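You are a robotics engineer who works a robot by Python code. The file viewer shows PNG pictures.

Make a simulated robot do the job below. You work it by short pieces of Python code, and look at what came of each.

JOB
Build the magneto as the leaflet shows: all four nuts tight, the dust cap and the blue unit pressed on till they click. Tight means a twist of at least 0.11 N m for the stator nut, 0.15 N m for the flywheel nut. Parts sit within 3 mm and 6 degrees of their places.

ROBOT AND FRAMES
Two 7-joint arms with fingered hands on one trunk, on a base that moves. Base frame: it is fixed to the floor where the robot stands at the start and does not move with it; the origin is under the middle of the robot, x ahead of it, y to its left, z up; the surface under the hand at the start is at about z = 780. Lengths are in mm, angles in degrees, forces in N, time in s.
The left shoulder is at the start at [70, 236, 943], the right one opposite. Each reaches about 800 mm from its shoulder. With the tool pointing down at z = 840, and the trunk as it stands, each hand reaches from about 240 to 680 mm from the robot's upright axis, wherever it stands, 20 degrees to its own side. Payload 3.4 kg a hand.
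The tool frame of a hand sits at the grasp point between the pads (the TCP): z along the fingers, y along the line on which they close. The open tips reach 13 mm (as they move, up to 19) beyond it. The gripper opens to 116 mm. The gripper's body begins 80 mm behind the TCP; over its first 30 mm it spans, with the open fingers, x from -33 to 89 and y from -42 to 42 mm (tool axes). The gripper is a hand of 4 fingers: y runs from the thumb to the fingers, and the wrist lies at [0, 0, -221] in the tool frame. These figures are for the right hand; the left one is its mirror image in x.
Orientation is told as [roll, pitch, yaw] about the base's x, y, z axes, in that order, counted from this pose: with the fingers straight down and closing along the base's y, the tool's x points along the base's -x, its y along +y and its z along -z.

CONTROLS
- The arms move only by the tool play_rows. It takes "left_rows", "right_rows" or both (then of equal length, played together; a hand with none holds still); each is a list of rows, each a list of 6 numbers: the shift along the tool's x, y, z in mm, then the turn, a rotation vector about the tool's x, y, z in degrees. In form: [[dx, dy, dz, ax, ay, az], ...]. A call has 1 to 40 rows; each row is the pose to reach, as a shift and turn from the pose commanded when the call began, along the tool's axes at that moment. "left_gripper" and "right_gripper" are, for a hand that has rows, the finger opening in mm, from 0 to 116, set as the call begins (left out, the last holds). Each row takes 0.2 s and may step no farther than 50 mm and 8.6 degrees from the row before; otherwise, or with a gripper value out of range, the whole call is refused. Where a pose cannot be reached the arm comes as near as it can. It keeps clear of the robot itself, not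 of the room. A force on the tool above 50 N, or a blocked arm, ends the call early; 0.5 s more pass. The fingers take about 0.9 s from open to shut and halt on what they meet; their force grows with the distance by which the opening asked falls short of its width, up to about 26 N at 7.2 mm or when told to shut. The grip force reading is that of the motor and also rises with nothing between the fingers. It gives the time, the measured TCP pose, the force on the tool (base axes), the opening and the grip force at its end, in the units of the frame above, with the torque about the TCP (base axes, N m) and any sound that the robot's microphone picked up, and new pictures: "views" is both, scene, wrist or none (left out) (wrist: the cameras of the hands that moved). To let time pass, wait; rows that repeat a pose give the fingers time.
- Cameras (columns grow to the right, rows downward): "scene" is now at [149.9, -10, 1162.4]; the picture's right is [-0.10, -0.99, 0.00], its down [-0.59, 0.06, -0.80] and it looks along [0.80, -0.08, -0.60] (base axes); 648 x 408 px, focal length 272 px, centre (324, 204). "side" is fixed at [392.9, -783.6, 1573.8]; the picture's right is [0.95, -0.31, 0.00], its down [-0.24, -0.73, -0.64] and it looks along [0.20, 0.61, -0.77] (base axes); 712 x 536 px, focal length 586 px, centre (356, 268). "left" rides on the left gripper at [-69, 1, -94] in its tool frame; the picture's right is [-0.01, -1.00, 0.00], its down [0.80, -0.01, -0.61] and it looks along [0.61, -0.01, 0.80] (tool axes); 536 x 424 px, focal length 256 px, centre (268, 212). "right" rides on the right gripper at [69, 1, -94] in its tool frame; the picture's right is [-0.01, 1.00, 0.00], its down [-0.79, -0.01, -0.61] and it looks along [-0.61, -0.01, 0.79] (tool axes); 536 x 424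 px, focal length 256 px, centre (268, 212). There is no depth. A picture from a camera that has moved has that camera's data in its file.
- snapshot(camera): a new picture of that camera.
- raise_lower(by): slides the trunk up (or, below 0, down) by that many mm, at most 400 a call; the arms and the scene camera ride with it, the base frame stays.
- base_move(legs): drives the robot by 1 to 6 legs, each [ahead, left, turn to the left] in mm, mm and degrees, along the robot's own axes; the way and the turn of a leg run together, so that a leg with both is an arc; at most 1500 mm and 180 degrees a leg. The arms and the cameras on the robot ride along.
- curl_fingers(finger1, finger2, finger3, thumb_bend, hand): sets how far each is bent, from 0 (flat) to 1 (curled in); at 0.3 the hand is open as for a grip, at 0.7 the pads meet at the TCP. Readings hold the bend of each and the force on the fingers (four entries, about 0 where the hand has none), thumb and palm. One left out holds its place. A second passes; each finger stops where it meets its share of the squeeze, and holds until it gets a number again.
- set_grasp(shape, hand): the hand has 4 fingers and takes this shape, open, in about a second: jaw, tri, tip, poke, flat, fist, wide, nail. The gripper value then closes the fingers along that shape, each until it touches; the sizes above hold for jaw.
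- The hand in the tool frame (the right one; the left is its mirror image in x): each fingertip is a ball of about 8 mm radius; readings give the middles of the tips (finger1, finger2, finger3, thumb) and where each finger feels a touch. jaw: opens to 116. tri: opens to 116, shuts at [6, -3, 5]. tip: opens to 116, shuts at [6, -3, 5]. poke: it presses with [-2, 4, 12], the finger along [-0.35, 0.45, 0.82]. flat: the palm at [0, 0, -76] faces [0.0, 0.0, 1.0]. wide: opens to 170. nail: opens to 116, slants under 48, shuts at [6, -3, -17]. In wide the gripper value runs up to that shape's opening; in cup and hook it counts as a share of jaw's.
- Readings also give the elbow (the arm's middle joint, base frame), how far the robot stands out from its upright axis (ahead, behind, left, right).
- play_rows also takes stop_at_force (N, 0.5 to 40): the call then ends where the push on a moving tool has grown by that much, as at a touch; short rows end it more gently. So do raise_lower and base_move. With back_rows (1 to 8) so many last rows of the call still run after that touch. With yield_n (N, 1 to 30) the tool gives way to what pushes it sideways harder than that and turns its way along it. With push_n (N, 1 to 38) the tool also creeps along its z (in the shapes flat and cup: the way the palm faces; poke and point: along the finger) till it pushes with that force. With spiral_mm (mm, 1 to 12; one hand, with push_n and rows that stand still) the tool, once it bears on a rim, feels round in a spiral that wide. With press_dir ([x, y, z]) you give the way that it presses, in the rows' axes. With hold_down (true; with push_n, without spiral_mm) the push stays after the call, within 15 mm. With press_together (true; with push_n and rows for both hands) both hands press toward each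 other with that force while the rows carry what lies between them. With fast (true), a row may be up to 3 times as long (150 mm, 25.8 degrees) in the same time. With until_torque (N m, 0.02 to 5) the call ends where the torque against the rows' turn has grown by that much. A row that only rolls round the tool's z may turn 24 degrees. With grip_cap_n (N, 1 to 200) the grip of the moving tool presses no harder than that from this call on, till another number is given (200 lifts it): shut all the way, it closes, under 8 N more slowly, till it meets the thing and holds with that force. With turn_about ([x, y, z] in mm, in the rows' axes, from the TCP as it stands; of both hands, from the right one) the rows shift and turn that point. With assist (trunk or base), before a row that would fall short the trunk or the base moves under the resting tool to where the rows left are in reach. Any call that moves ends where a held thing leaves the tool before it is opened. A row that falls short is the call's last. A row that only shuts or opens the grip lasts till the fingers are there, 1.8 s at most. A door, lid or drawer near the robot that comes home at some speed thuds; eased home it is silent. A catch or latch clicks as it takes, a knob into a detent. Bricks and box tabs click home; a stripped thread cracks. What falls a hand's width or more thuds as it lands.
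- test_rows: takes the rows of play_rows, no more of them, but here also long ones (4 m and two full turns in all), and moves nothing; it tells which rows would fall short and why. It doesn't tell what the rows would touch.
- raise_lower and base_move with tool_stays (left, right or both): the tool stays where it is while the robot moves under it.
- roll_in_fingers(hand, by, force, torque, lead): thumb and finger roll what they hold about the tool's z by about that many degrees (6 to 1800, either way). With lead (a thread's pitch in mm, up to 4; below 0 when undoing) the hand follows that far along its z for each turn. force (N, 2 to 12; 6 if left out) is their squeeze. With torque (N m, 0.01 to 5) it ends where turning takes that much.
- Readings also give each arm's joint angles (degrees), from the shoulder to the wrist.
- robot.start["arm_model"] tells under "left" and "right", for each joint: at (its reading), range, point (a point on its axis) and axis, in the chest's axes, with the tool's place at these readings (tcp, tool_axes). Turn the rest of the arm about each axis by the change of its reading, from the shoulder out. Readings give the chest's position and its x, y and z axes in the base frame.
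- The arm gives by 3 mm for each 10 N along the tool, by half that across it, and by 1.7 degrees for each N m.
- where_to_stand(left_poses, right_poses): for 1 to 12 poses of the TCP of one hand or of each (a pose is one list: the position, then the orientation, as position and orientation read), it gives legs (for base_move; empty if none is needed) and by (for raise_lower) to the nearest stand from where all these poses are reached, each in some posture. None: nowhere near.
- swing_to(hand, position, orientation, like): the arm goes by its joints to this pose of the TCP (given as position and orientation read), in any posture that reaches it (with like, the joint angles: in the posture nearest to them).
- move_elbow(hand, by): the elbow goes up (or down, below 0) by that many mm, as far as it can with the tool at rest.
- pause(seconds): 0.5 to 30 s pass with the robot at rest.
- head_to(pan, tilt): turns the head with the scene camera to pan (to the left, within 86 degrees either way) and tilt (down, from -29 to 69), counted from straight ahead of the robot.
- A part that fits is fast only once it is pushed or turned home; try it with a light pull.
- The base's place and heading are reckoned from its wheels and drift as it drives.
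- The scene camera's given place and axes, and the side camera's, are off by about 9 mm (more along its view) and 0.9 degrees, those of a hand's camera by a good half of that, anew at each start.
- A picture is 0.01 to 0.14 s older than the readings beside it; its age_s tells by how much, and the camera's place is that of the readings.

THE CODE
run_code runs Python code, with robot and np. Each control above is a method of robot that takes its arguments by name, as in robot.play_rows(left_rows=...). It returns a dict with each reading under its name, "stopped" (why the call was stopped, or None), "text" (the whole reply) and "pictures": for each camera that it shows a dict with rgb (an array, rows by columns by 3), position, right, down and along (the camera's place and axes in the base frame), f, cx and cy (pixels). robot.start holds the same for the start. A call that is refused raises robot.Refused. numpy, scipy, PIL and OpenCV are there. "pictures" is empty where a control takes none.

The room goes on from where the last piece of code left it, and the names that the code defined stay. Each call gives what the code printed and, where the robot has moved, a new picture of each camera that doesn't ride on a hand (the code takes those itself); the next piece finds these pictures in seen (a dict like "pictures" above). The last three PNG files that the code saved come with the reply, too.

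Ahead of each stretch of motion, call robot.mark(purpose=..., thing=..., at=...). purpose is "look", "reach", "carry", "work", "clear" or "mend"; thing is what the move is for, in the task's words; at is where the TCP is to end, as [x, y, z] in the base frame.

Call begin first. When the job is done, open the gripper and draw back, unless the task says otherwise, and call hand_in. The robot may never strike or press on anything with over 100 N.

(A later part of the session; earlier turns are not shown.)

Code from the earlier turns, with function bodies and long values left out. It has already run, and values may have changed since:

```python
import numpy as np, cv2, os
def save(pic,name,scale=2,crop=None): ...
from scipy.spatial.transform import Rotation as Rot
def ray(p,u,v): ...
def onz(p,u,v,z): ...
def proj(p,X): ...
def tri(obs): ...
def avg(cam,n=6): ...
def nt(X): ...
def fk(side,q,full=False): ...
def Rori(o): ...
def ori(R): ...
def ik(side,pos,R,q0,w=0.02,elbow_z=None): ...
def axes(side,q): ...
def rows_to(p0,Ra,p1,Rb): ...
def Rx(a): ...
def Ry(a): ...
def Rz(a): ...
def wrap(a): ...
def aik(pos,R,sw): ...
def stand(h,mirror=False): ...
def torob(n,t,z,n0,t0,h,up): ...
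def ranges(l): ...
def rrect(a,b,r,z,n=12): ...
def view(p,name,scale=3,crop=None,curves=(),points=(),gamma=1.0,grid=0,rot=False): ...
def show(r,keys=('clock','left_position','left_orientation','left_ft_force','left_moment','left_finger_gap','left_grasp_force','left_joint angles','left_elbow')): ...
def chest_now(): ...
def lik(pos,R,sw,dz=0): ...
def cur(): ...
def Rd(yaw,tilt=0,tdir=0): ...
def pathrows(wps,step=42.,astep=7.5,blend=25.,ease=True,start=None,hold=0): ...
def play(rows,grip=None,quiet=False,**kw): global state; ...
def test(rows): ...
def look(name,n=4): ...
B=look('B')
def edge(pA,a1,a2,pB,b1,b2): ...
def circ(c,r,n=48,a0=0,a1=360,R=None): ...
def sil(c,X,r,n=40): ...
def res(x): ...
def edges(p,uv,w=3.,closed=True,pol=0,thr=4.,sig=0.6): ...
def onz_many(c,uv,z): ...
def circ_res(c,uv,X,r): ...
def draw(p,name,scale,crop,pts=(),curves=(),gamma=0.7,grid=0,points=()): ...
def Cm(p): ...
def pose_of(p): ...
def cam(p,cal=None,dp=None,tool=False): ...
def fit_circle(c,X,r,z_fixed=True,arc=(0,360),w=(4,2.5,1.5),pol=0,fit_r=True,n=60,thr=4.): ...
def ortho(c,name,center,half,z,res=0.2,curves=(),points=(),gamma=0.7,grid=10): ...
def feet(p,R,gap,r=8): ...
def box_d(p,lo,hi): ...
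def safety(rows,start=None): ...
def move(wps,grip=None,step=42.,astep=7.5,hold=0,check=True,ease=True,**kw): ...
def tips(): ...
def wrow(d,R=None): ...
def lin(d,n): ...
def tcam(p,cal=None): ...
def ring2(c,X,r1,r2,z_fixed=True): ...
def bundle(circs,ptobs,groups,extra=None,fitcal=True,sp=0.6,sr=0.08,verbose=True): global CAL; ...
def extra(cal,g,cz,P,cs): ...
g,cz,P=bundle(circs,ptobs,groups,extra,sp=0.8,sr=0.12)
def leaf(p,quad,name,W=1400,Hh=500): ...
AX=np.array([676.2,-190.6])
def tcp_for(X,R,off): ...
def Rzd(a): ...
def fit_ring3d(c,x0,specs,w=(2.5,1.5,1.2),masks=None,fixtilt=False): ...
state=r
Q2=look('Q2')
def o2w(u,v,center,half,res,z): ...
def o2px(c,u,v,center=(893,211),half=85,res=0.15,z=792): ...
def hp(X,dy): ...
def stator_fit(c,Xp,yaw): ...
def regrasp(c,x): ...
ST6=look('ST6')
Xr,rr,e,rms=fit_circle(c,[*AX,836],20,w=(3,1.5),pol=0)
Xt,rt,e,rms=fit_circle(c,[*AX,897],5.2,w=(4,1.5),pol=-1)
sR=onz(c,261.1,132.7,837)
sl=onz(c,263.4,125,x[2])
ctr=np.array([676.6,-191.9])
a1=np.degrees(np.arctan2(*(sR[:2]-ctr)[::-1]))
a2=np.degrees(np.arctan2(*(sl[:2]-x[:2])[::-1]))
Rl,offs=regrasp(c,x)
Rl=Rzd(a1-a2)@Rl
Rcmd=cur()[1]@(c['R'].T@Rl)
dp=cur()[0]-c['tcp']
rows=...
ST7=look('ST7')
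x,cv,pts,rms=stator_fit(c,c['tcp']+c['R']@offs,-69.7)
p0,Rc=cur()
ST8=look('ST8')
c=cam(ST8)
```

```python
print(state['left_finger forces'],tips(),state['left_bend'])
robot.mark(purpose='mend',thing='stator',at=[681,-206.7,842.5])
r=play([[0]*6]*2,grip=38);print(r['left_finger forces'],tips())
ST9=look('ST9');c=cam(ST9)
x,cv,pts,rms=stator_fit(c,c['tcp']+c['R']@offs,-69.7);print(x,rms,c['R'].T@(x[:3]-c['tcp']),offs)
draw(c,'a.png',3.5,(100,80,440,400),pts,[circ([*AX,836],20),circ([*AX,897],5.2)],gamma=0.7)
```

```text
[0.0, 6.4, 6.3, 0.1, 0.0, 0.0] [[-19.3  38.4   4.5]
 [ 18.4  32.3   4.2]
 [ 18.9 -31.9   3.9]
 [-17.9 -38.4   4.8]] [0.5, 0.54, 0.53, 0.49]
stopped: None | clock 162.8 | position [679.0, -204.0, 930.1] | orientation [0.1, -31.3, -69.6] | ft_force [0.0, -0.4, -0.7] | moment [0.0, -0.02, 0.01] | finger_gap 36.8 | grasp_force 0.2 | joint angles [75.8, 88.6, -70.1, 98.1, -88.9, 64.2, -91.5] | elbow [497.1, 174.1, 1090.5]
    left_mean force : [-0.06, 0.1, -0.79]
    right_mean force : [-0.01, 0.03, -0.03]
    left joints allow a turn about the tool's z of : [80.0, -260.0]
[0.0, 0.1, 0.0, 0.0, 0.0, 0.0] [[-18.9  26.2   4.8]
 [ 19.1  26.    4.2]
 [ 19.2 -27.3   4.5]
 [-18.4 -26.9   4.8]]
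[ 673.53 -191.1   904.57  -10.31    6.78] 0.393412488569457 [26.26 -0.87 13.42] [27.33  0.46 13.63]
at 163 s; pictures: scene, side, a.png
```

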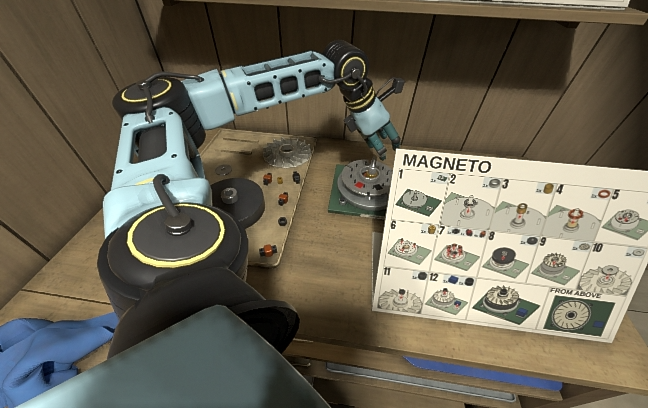

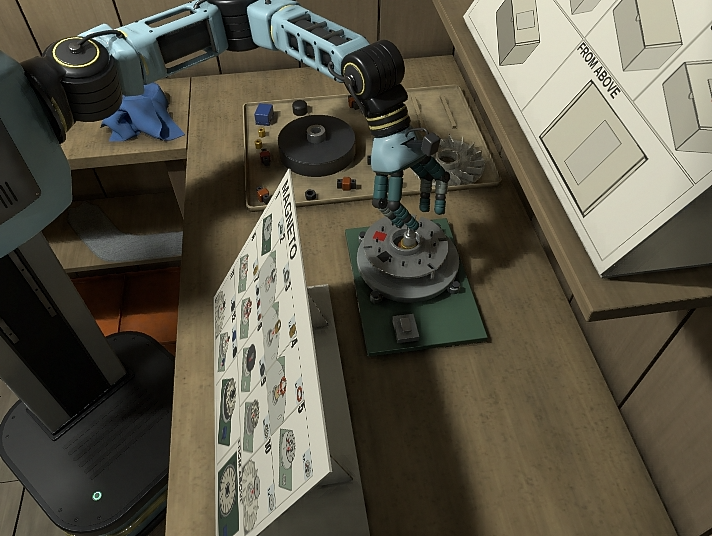

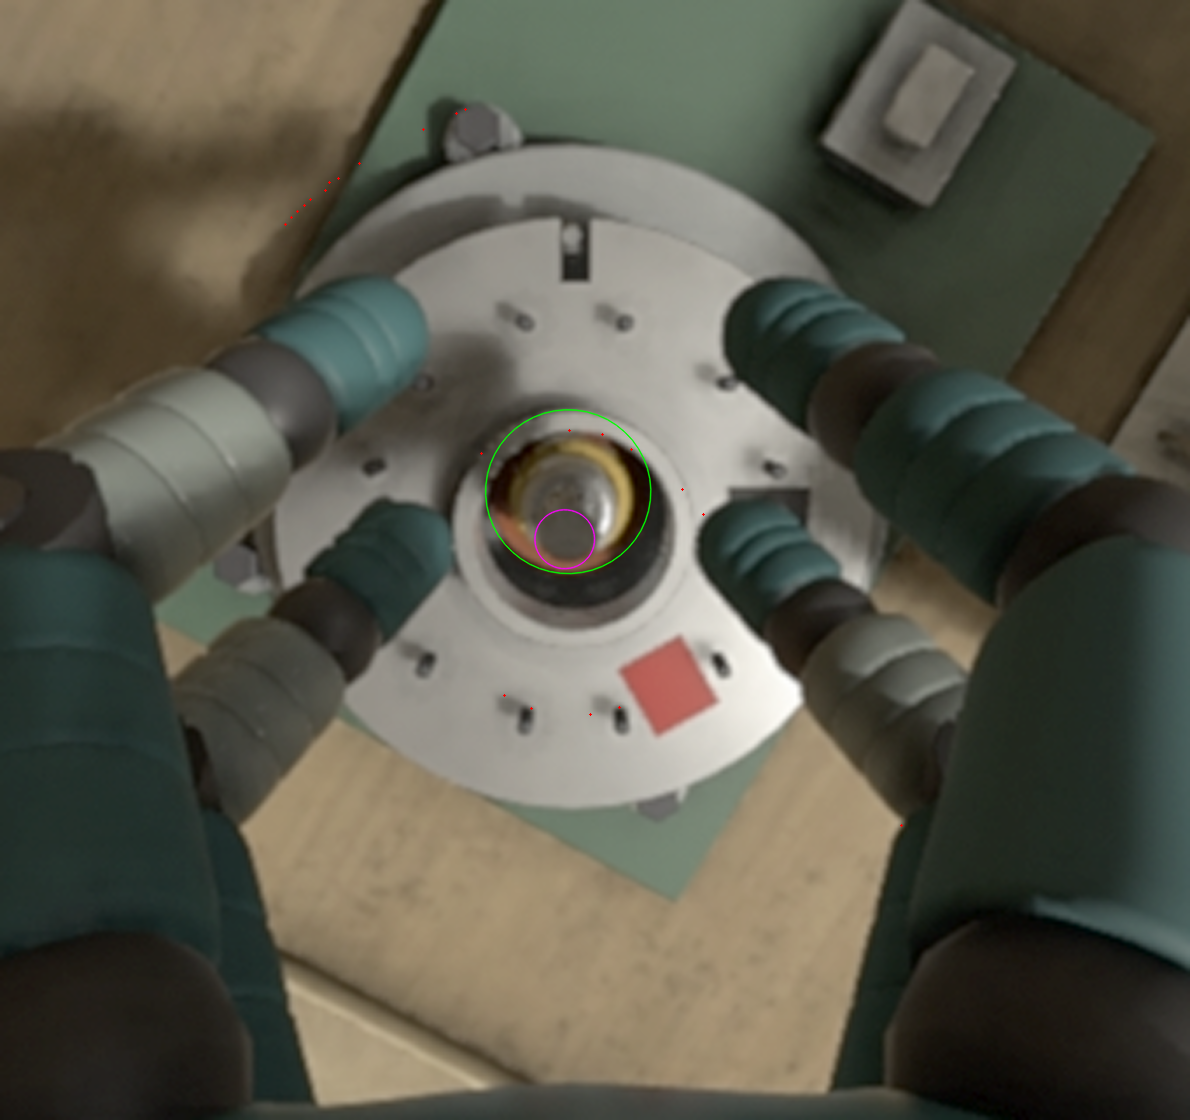

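```python
c=cam(ST9)
X0_=onz(c,100+573/3.5,80+517/3.5,841);print(X0_)
specsS=[(71.2,0,-69.7-28,-69.7-6,0),(71.2,0,-69.7+6,-69.7+28,0),(71.2,0,-69.7+130,-69.7+230,0),(22.8,13,0,360,0)]
x,cv,pts,rms=fit_ring3d(c,[*X0_,0,0],specsS,w=(4,2,1.2));print(x,rms,x[:2]-AX)
draw(c,'a.png',5,(160,110,370,330),pts,cv,gamma=0.7,grid=10)
D5=avg('side',6);S5=avg('scene',6)
view(D5,'b.png',9,(350,205,470,310),gamma=0.7);view(S5,'c.png',14,(325,140,400,215),gamma=0.8)
```

```text
[ 673.29 -186.13  841.  ]
[ 672.54 -184.64  838.93    0.42    0.2 ] 0.3703008470397966 [-3.66  5.96]
at 163 s; pictures: a.png, b.png, c.png
```

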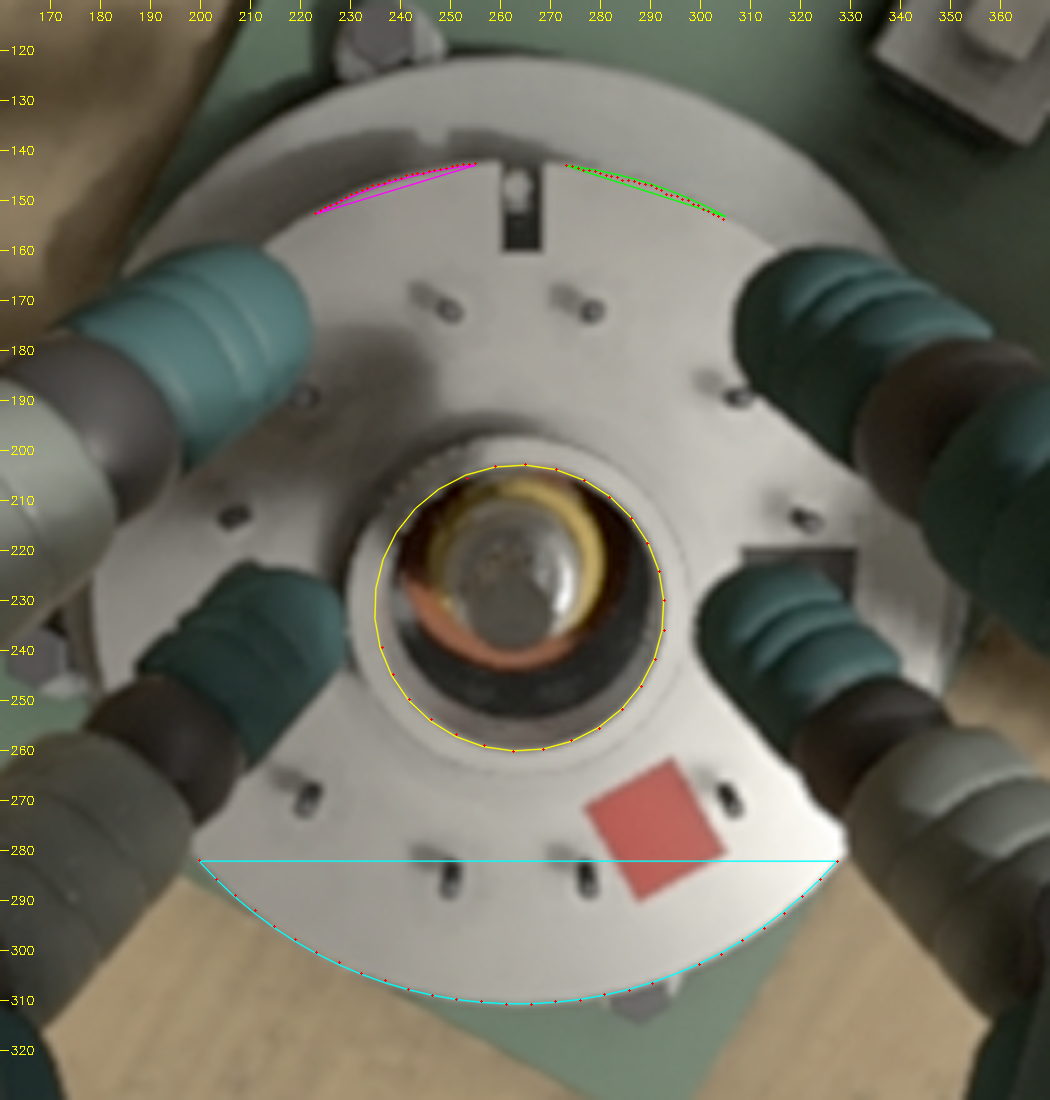

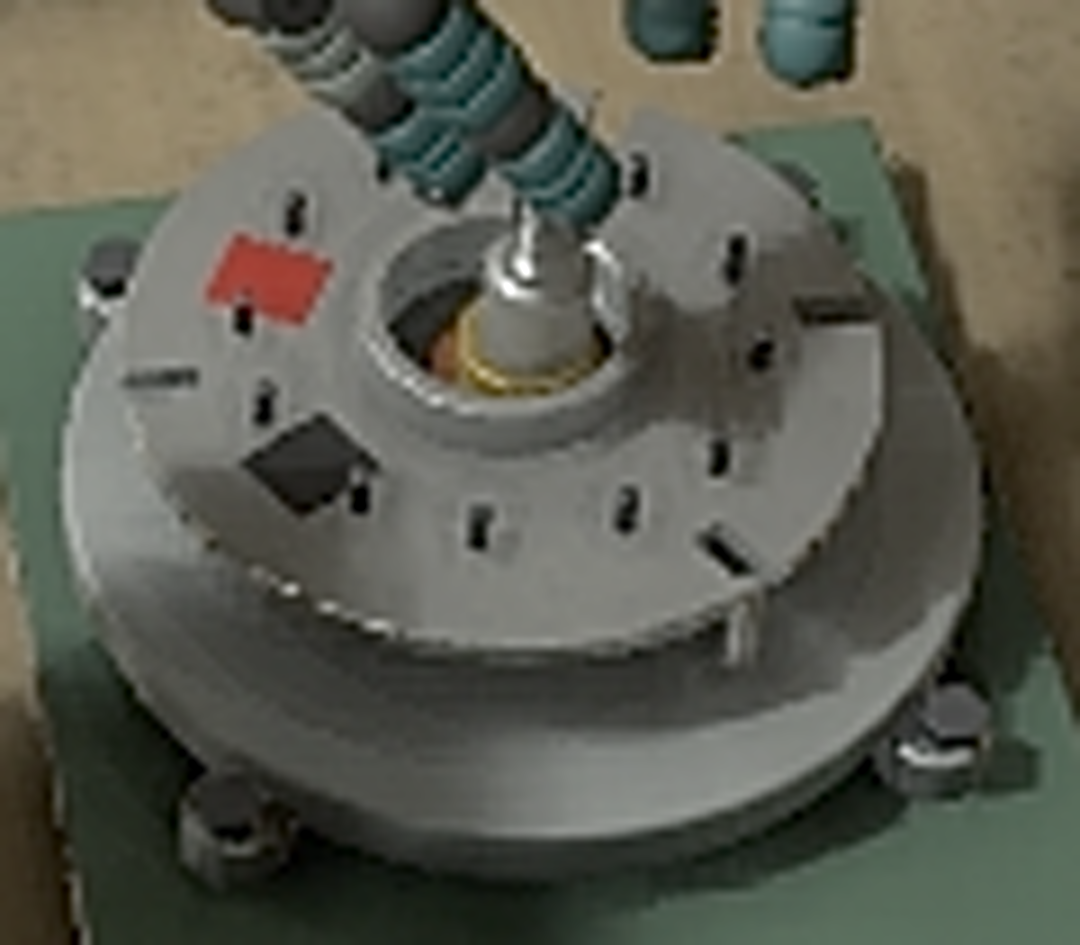

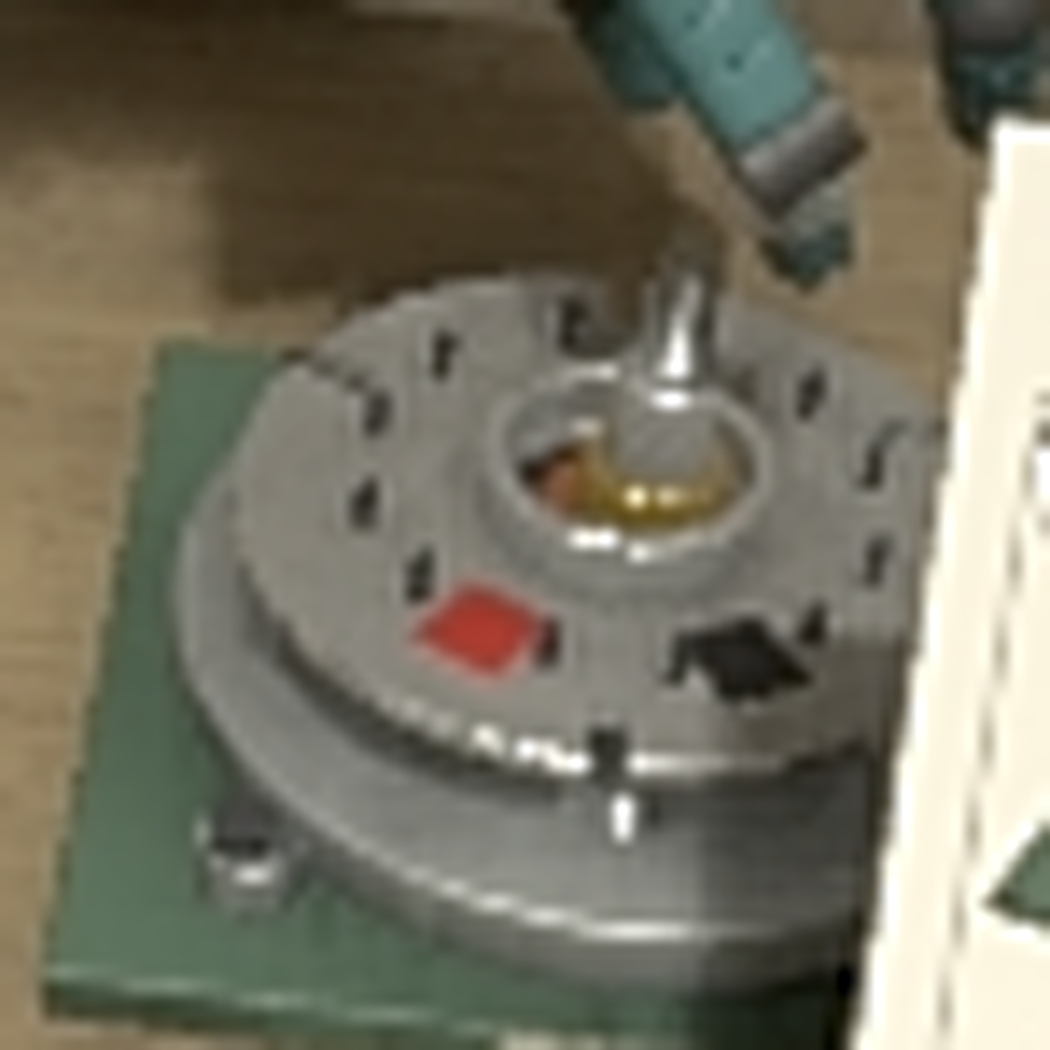

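```python
Rc=cur()[1];dp=cur()[0]-c['tcp'];FAR3=np.array([19,0,5.3])
tg=tcp_for([x[0],x[1],839.5+10],Rc,FAR3)+dp
robot.mark(purpose='mend',thing='stator',at=tg.tolist())
r=move([(tg+[0,0,30],Rc,20),(tg+[0,0,8],Rc,12)],grip=65,ease=True)
ST10=look('ST10');c=cam(ST10);print(tips())
x,cv,pts,rms=stator_fit(c,x[:3],-69.7);print(x,rms,'pinch mid',c['tcp']+c['R']@FAR3)
d=np.r_[x[:2]-(c['tcp']+c['R']@FAR3)[:2],0];print(d)
r=play([wrow(d*min(1,(i+1)/2)+[0,0,-z]) for i,z in enumerate((2,4,6,7.5,9,10.5,12))],stop_at_force=1.8)
ST11=look('ST11');c=cam(ST11);print(tips())
x,cv,pts,rms=stator_fit(c,x[:3],-69.7);print(x,rms,'pinch mid',c['tcp']+c['R']@FAR3)
draw(c,'a.png',3.5,(100,80,440,400),pts,[sil(c,c['tcp']+c['R']@t,8) for t in tips()],gamma=0.7)
```

```text
stopped: None | clock 164.2 | position [678.7, -197.3, 873.6] | orientation [0.2, -31.3, -69.6] | ft_force [0.6, 0.2, -0.3] | moment [0.01, -0.01, 0.02] | finger_gap 65.1 | grasp_force 0.0 | joint angles [69.7, 90.5, -74.3, 99.6, -89.7, 54.1, -92.2] | elbow [491.3, 179.3, 1088.8]
    left joints allow a turn about the tool's z of : [80.0, -260.0]
[[-19.4  40.6   4.6]
 [ 19.1  40.3   5.2]
 [ 18.4 -40.1   4.6]
 [-17.8 -40.2   4.6]]
[ 673.51 -185.3   840.13    0.2    -0.26] 0.43314585893579804 pinch mid [ 674.56 -184.86  858.97]
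[-1.05 -0.44  0.  ]
stopped: stopped in row 7 (left hand): the force on the tool changed by as much as was asked; the commanded pose now lies on the row's line, as far along as the tool got | clock 166.1 | position [677.6, -199.0, 865.0] | orientation [0.1, -31.3, -69.6] | ft_force [-0.3, 0.8, 0.3] | moment [-0.02, 0.01, -0.06] | finger_gap 65.1 | grasp_force 0.1 | joint angles [68.9, 90.0, -74.7, 99.5, -90.2, 52.9, -91.7] | elbow [495.5, 179.4, 1085.1]
    left_touch : [None, None, [23.2, -43.8, 13.5], None]
    left joints allow a turn about the tool's z of : [80.0, -260.0]
    stopped in row 7 (left hand) : the force on the tool changed by as much as was asked; the commanded pose now lies on the row's line, as far along as the tool got
[[-19.4  40.6   4.6]
 [ 19.1  40.3   5.2]
 [ 18.4 -40.1   4.6]
 [-17.8 -40.2   4.6]]
[ 673.89 -185.09  840.62   -0.53    0.11] 0.4158221605704409 pinch mid [ 673.02 -187.37  850.9 ]
at 166 s; pictures: scene, side, a.png
```

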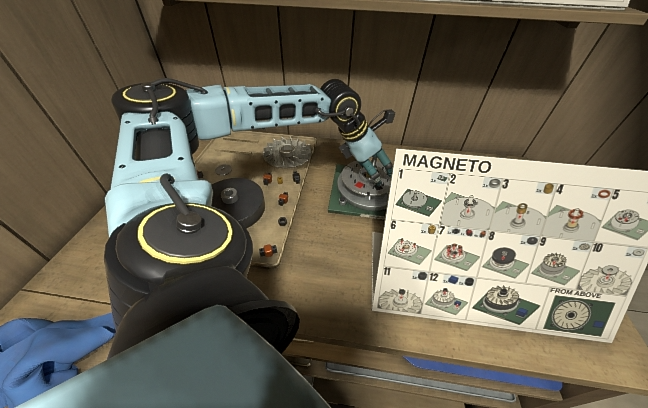

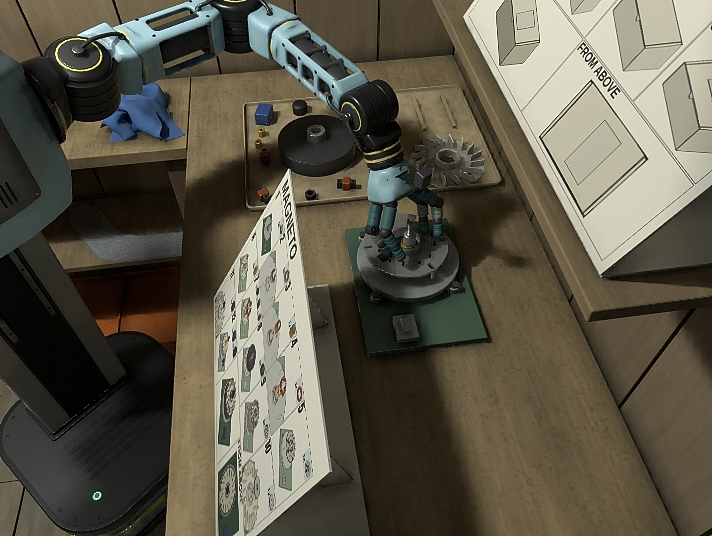

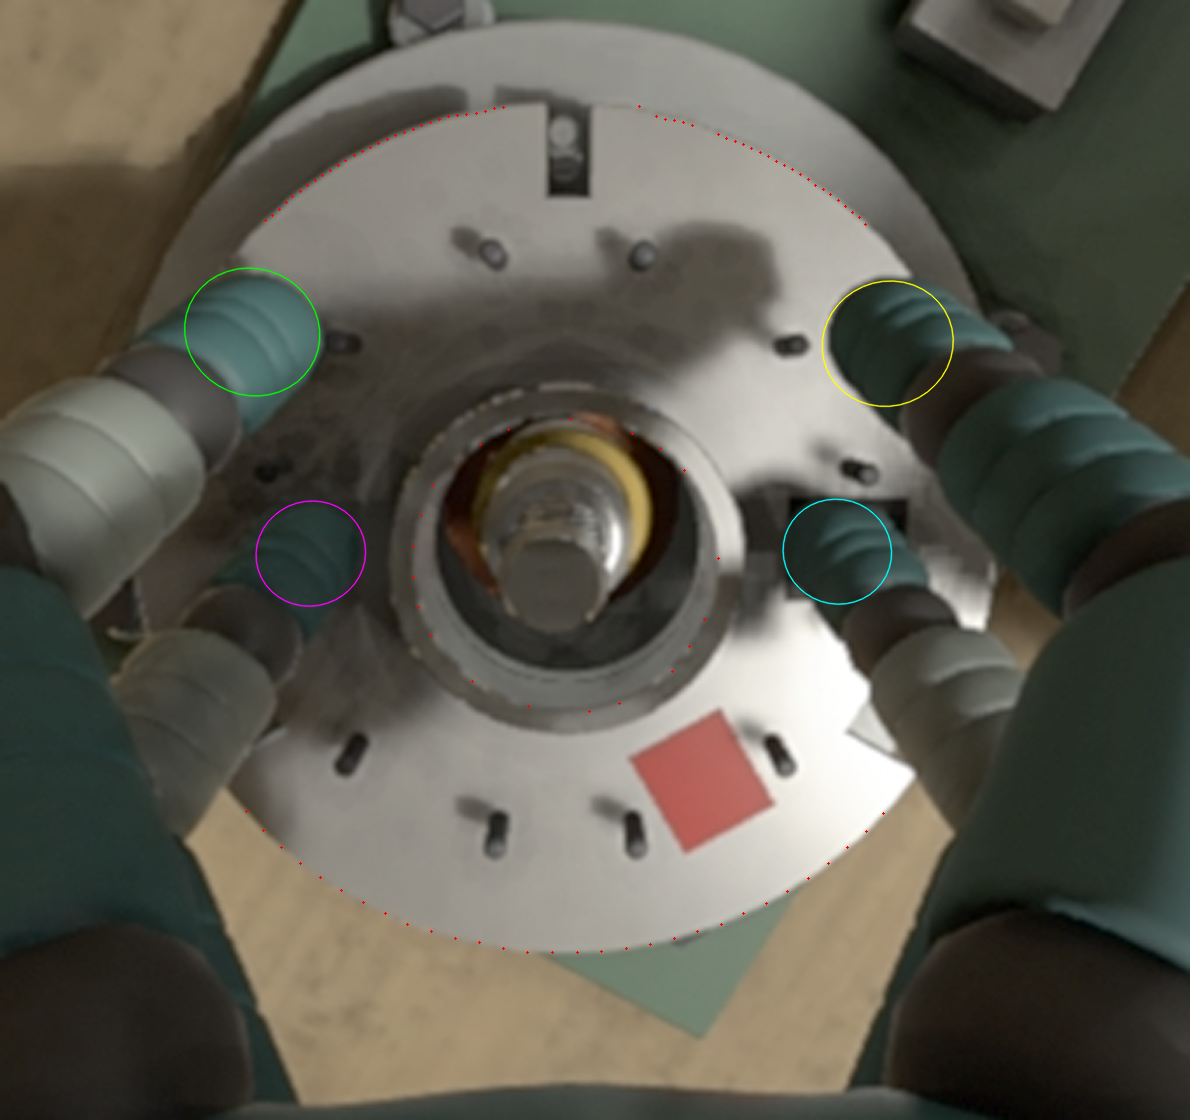

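```python
r=play([wrow([0.7,1.6,0.3])]*6,grip=40,grip_cap_n=12);print(r['left_finger forces'],tips())
d=np.r_[np.array([676.5,-191.6])-x[:2],0];print(d)
r=play([wrow([0,0,2]),wrow([0,0,4.5]),wrow(d*0.4+[0,0,5]),wrow(d*0.8+[0,0,5]),wrow(d+[0,0,5])]);print(r['left_finger forces'],tips())
ST6=look('ST12');c=cam(ST6)
x,cv,pts,rms=stator_fit(c,x[:3]+d+[0,0,5],-69.7);print(x,rms)
Xr,rr,e,rms=fit_circle(c,[*AX,836],20,w=(3,1.5),pol=0);print('ring',Xr,rr,rms,len(e))
Xt,rt,e,rms=fit_circle(c,[*AX,897],5.2,w=(4,1.5),pol=0);print('top',Xt,rt,rms,len(e))
draw(c,'a.png',3.5,(100,80,440,400),pts,[circ(Xr,rr),circ(Xt,rt)],gamma=0.7)
view(c,'b.png',14,(240,100,290,160),gamma=0.7,grid=5)
```

```text
stopped: None | clock 167.8 | position [677.2, -198.5, 865.7] | orientation [0.2, -31.3, -69.6] | ft_force [1.0, -0.4, 3.0] | moment [0.06, -0.01, 0.0] | finger_gap 42.6 | grasp_force 0.0 | joint angles [68.9, 90.3, -74.7, 99.7, -90.2, 52.9, -91.7] | elbow [495.3, 179.5, 1086.5]
    left_mean force : [0.44, -0.42, 1.2]
    left_touch : [None, [19.4, 28.9, 6.8], [19.8, -27.9, 5.9], None]
    right_mean force : [-0.01, -0.13, -0.1]
    left joints allow a turn about the tool's z of : [80.0, -260.0]
[0.0, 5.9, 5.4, 0.0, 0.0, 0.0] [[-18.3  27.9   5.2]
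 [ 19.1  33.3   7. ]
 [ 18.7 -33.1   5.2]
 [-18.6 -26.8   3.8]]
[ 2.61 -6.51  0.  ]
stopped: None | clock 169.5 | position [679.7, -204.0, 869.8] | orientation [0.1, -31.4, -69.6] | ft_force [0.2, -0.3, -1.8] | moment [-0.05, -0.01, 0.03] | finger_gap 42.1 | grasp_force 0.0 | joint angles [69.2, 89.0, -74.0, 98.3, -90.2, 53.9, -91.9] | elbow [496.2, 173.3, 1087.6]
    left_touch : [None, [20.3, 27.3, 3.7], [20.2, -27.4, 3.9], None]
    left joints allow a turn about the tool's z of : [80.0, -260.0]
[0.0, 11.5, 11.5, 0.0, 0.0, 0.1] [[-18.3  27.9   5.2]
 [ 18.7  31.5   5.2]
 [ 18.4 -32.    4.8]
 [-18.6 -26.8   3.8]]
[ 676.31 -190.75  844.44   -0.39   -0.09] 0.424212123480068
ring [ 676.31 -191.66  836.  ] 19.84662220868074 0.2706598087499335 19
top [ 676.15 -191.58  897.  ] 5.39698276804216 0.33335625038156597 28
at 169 s; pictures: scene, side, a.png, b.png
```

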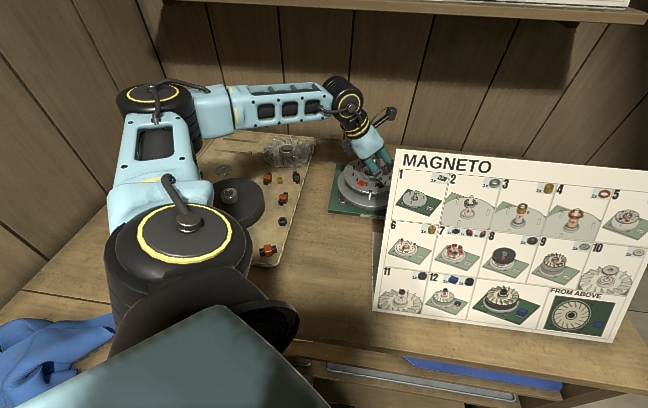

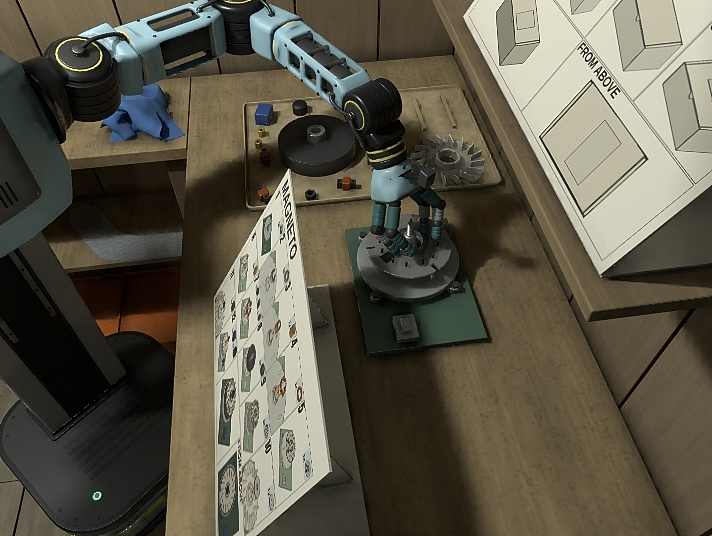

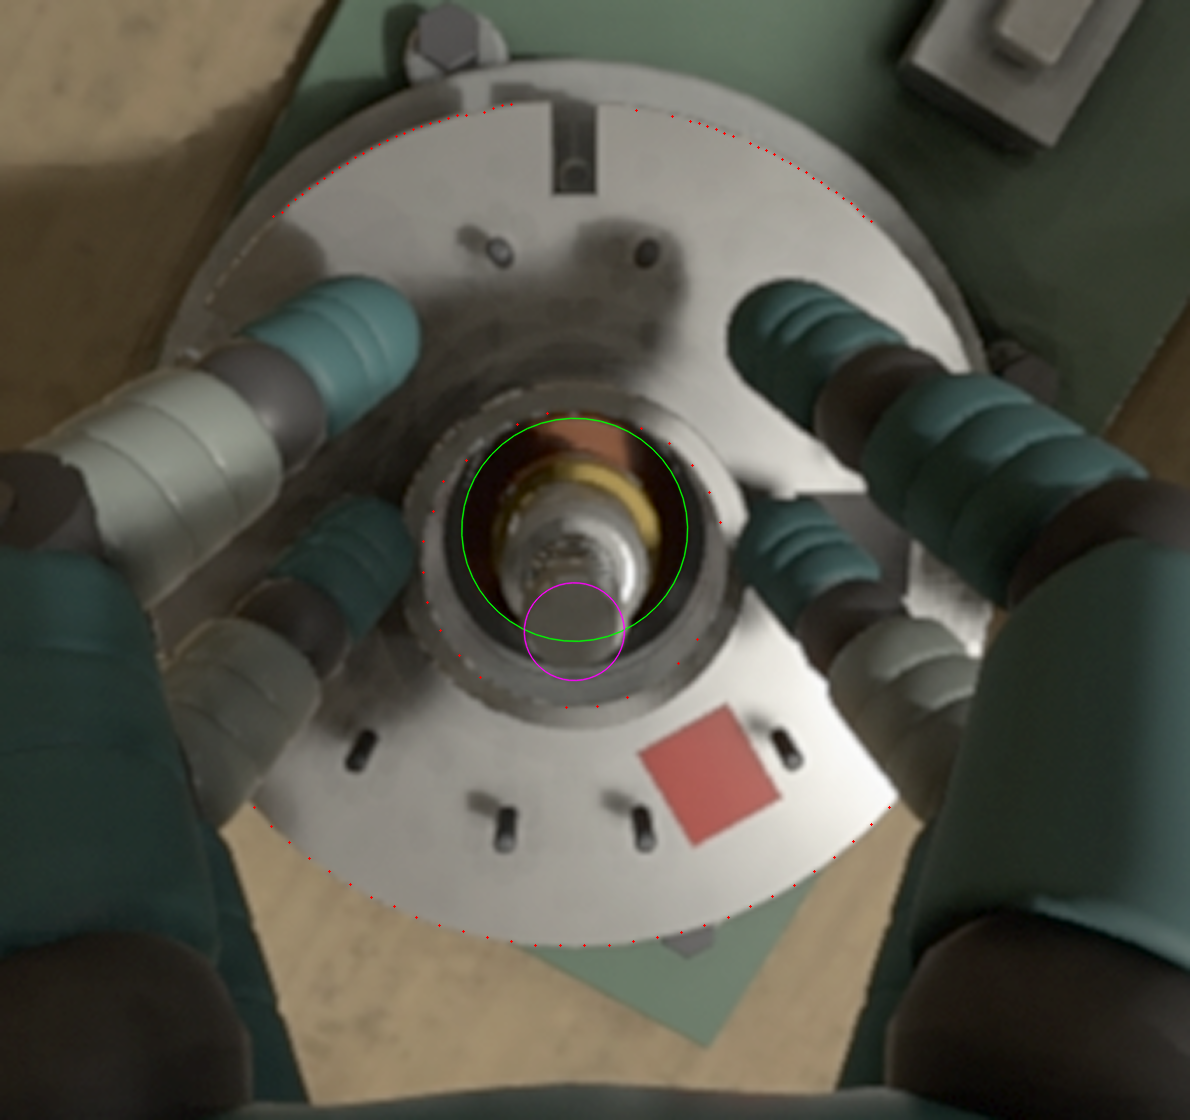

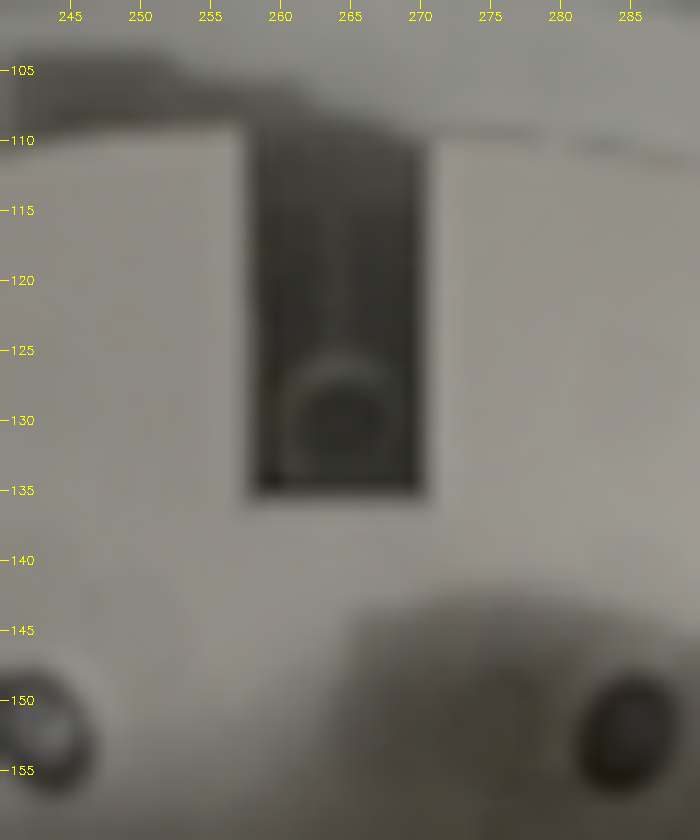

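```python
d=np.array([0.15,-0.8,0])
r=play([wrow(d+[0,0,-z]) for z in (1,2.5,4,5.5,7,9.5,12.5,15.5,18.5,21.5,24,26,28,29.5,31)],stop_at_force=7)
ST13=look('ST13');c=cam(ST13)
x,cv,pts,rms=stator_fit(c,[676.4,-191.6,816.5],-69.7);print(x,rms)
if x[2]<818.5:
    robot.mark(purpose='clear',thing='stator',at=[681,-206,930])
    r=play([[0]*6]*3,grip=76);print(r['left_finger forces'],tips())
draw(c,'a.png',3,(100,50,440,400),pts,[],gamma=0.7)
```

```text
stopped: stopped in row 15 (left hand): the force on the tool changed by as much as was asked; the commanded pose now lies on the row's line, as far along as the tool got | clock 173.3 | position [680.7, -205.1, 842.0] | orientation [0.1, -31.3, -69.7] | ft_force [0.1, 0.9, 3.1] | moment [0.02, 0.04, -0.04] | finger_gap 42.1 | grasp_force 0.0 | joint angles [66.5, 87.9, -75.6, 97.1, -91.1, 49.8, -92.1] | elbow [500.8, 171.2, 1082.4]
    left_touch : [None, [20.4, 26.6, 4.9], [19.3, -26.3, 4.2], None]
    left joints allow a turn about the tool's z of : [80.0, -260.0]
    stopped in row 15 (left hand) : the force on the tool changed by as much as was asked; the commanded pose now lies on the row's line, as far along as the tool got
[ 676.16 -190.83  815.93    0.27   -0.35] 0.2745963068199042
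stopped: None | clock 175.8 | position [680.6, -205.5, 841.7] | orientation [0.1, -31.3, -69.6] | ft_force [-1.1, -1.1, -0.7] | moment [0.01, -0.01, 0.02] | finger_gap 74.7 | grasp_force 0.1 | joint angles [66.4, 87.9, -75.6, 97.3, -91.2, 49.7, -91.9] | elbow [500.8, 171.2, 1082.4]
    left_mean force : [0.29, 0.44, 0.93]
    right_mean force : [-0.2, 0.02, 0.05]
    left joints allow a turn about the tool's z of : [80.0, -260.0]
[0.0, 0.1, 0.1, 0.0, 0.0, 0.0] [[-19.   46.5   4.7]
 [ 19.   45.9   5.3]
 [ 19.5 -46.2   4.8]
 [-18.1 -46.    3.8]]
at 176 s; pictures: scene, side, a.png
```

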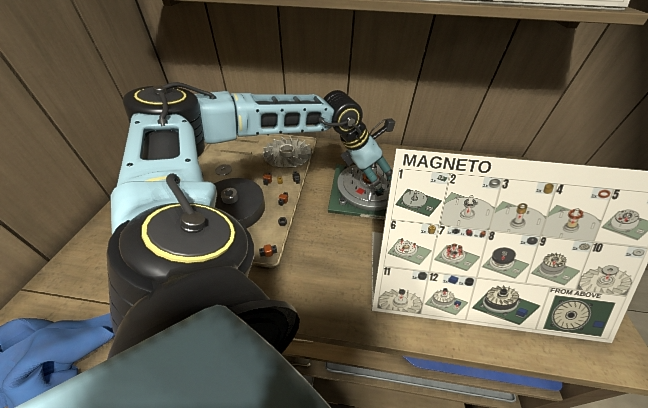

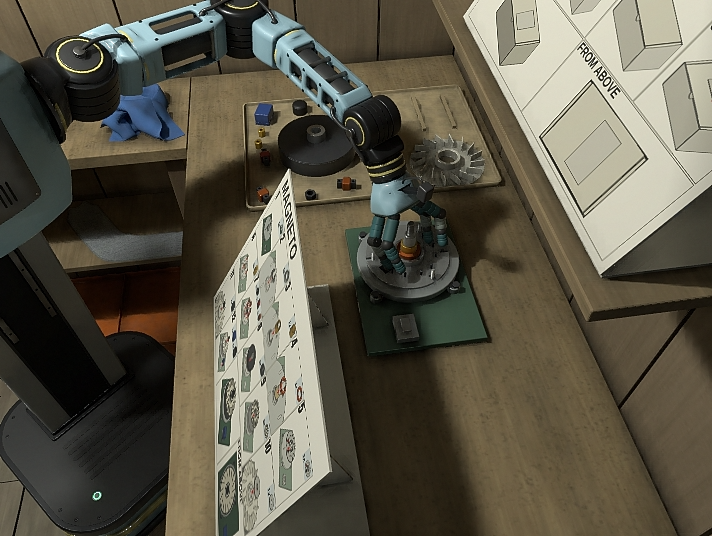

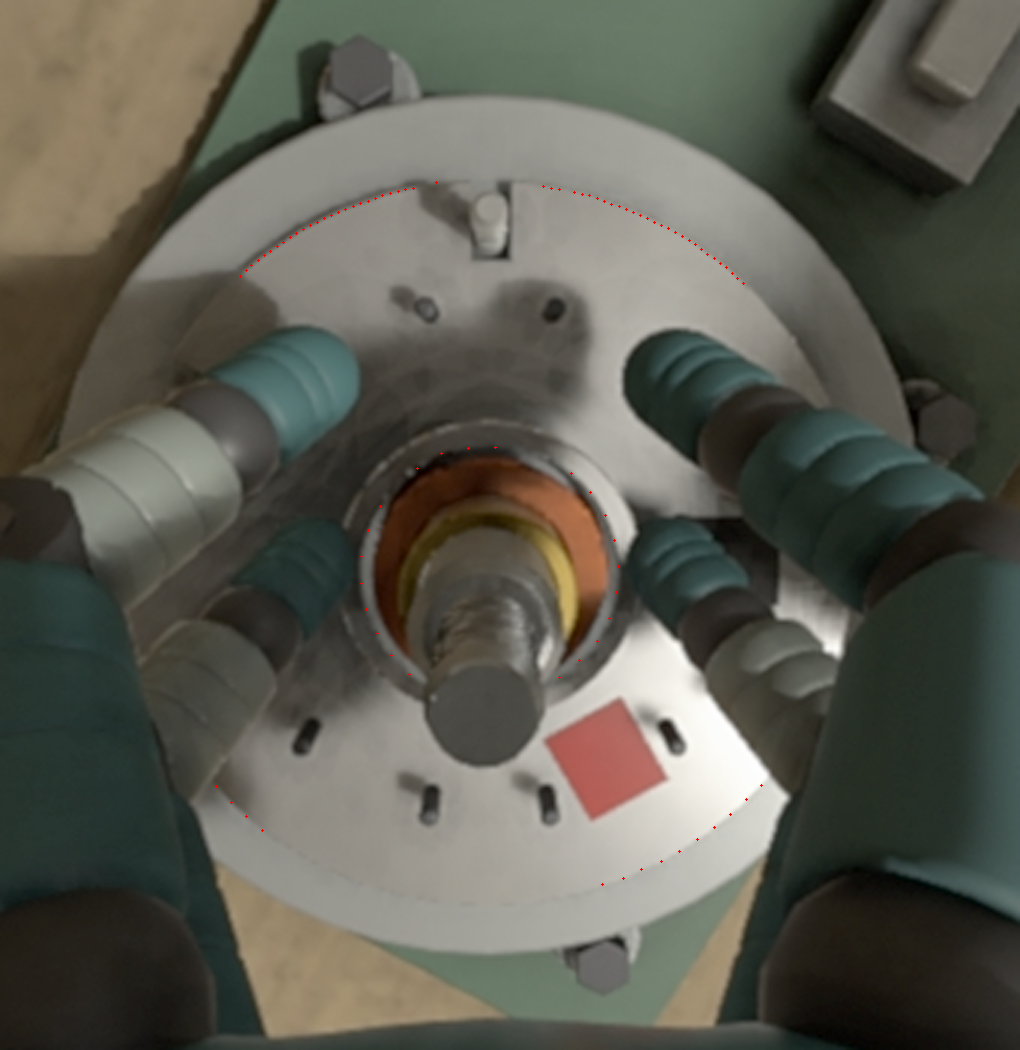

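```python
p0,Rc=cur()
r=move([(p0+[0,0,22],Rc,20),(p0+[0,0,88],Rc)])
ST14=look('ST14');c=cam(ST14)
x,cv,pts,rms=fit_ring3d(c,[676.3,-191,816,0,0],specsS,w=(3,2,1.2));print(x,rms)
view(c,'a.png',5,(150,100,380,330),gamma=0.8,grid=10)
robot.mark(purpose='reach',thing='brass nut',at=[499,214,800])
r=robot.set_grasp(shape='nail',hand='left');state=r;print(r['left_fingertips'],r['left_bend'])
rows=pathrows([((660,-60,915),Rd(-40,15,-60)),((560,150,880),Rd(-10)),((505,230,850),Rd(0))]);print(len(rows),test(rows),safety(rows))
```

```text
stopped: None | clock 177.2 | position [682.7, -203.6, 932.9] | orientation [0.1, -31.3, -69.6] | ft_force [-0.7, 0.5, -0.3] | moment [0.01, -0.01, 0.0] | finger_gap 74.7 | grasp_force 0.0 | joint angles [72.9, 88.5, -66.9, 97.6, -88.7, 64.6, -92.1] | elbow [501.1, 174.0, 1092.6]
    left joints allow a turn about the tool's z of : [80.0, -260.0]
[ 676.17 -190.09  816.2     0.01   -0.48] 0.2920448615616343
[[-19.1, 65.7, 4.9], [18.9, 66.2, 5.5], [17.9, -66.1, 4.8], [-17.7, -66.2, 3.2]] [0.3, 0.3, 0.3, 0.31]
14 every row is in reach (57, 80)
at 178 s; pictures: scene, side, a.png
```

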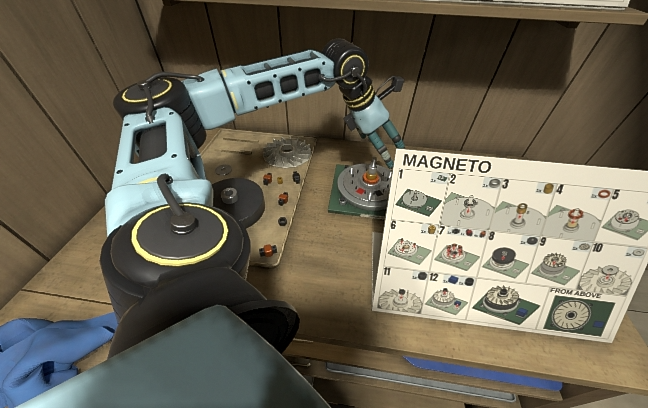

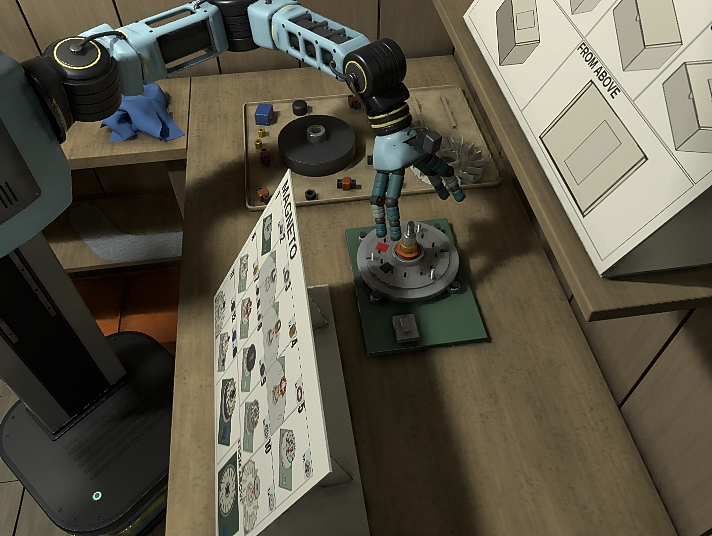

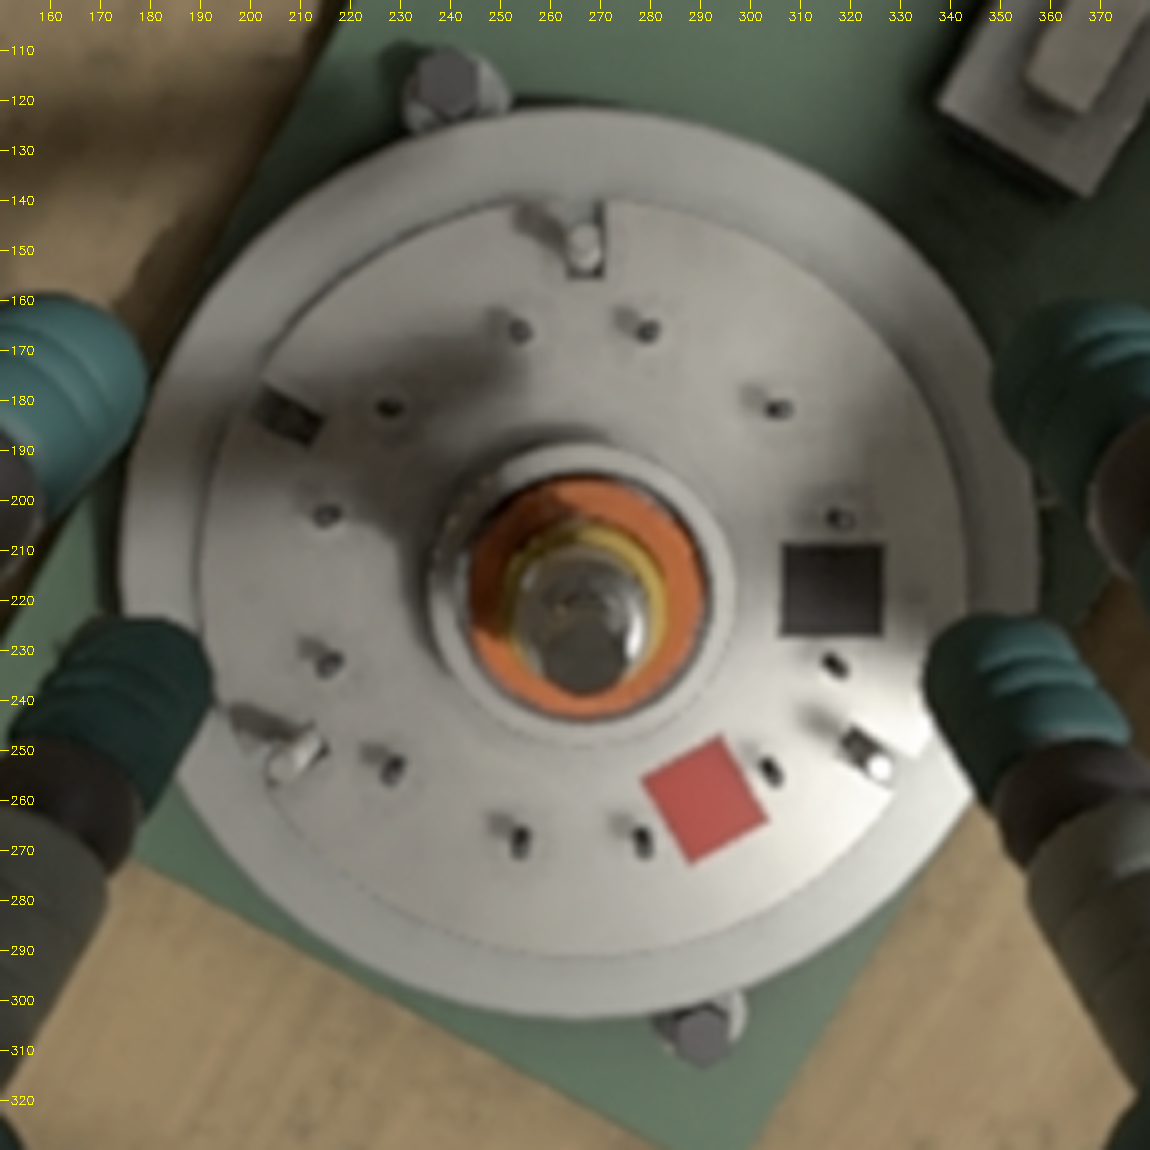

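```python
r=move([((660,-60,915),Rd(-40,15,-60)),((560,150,885),Rd(10)),((495,215,850),Rd(30))],grip=26,grip_cap_n=8)
print(tips(),r['left_bend'])
U1=look('U1');c=cam(U1)
view(c,'a.png',2.5,None,[sil(c,c['tcp']+c['R']@t,8) for t in tips()],gamma=0.7)
ortho(c,'b.png',(510,230),90,798,0.18,grid=10)
D6=avg('side',6);view(D6,'c.png',6,(190,0,340,190),gamma=0.7)
```

```text
stopped: None | clock 183.5 | position [489.9, 213.1, 847.5] | orientation [0.0, 0.0, 30.3] | ft_force [0.8, 0.1, -1.0] | moment [0.01, 0.02, 0.01] | finger_gap 26.3 | grasp_force 0.1 | joint angles [-60.7, 15.5, 86.4, 132.3, -108.7, 111.9, -36.1] | elbow [217.0, 301.5, 964.3]
    left joints allow a turn about the tool's z of : [130.0, -210.0]
[[-19.3  21.1 -16.6]
 [ 19.   22.  -16.7]
 [ 18.5 -21.4 -17.3]
 [-18.5 -20.3 -17.5]] [0.65, 0.65, 0.66, 0.48]
at 183 s; pictures: scene, side, a.png, b.png, c.png
```

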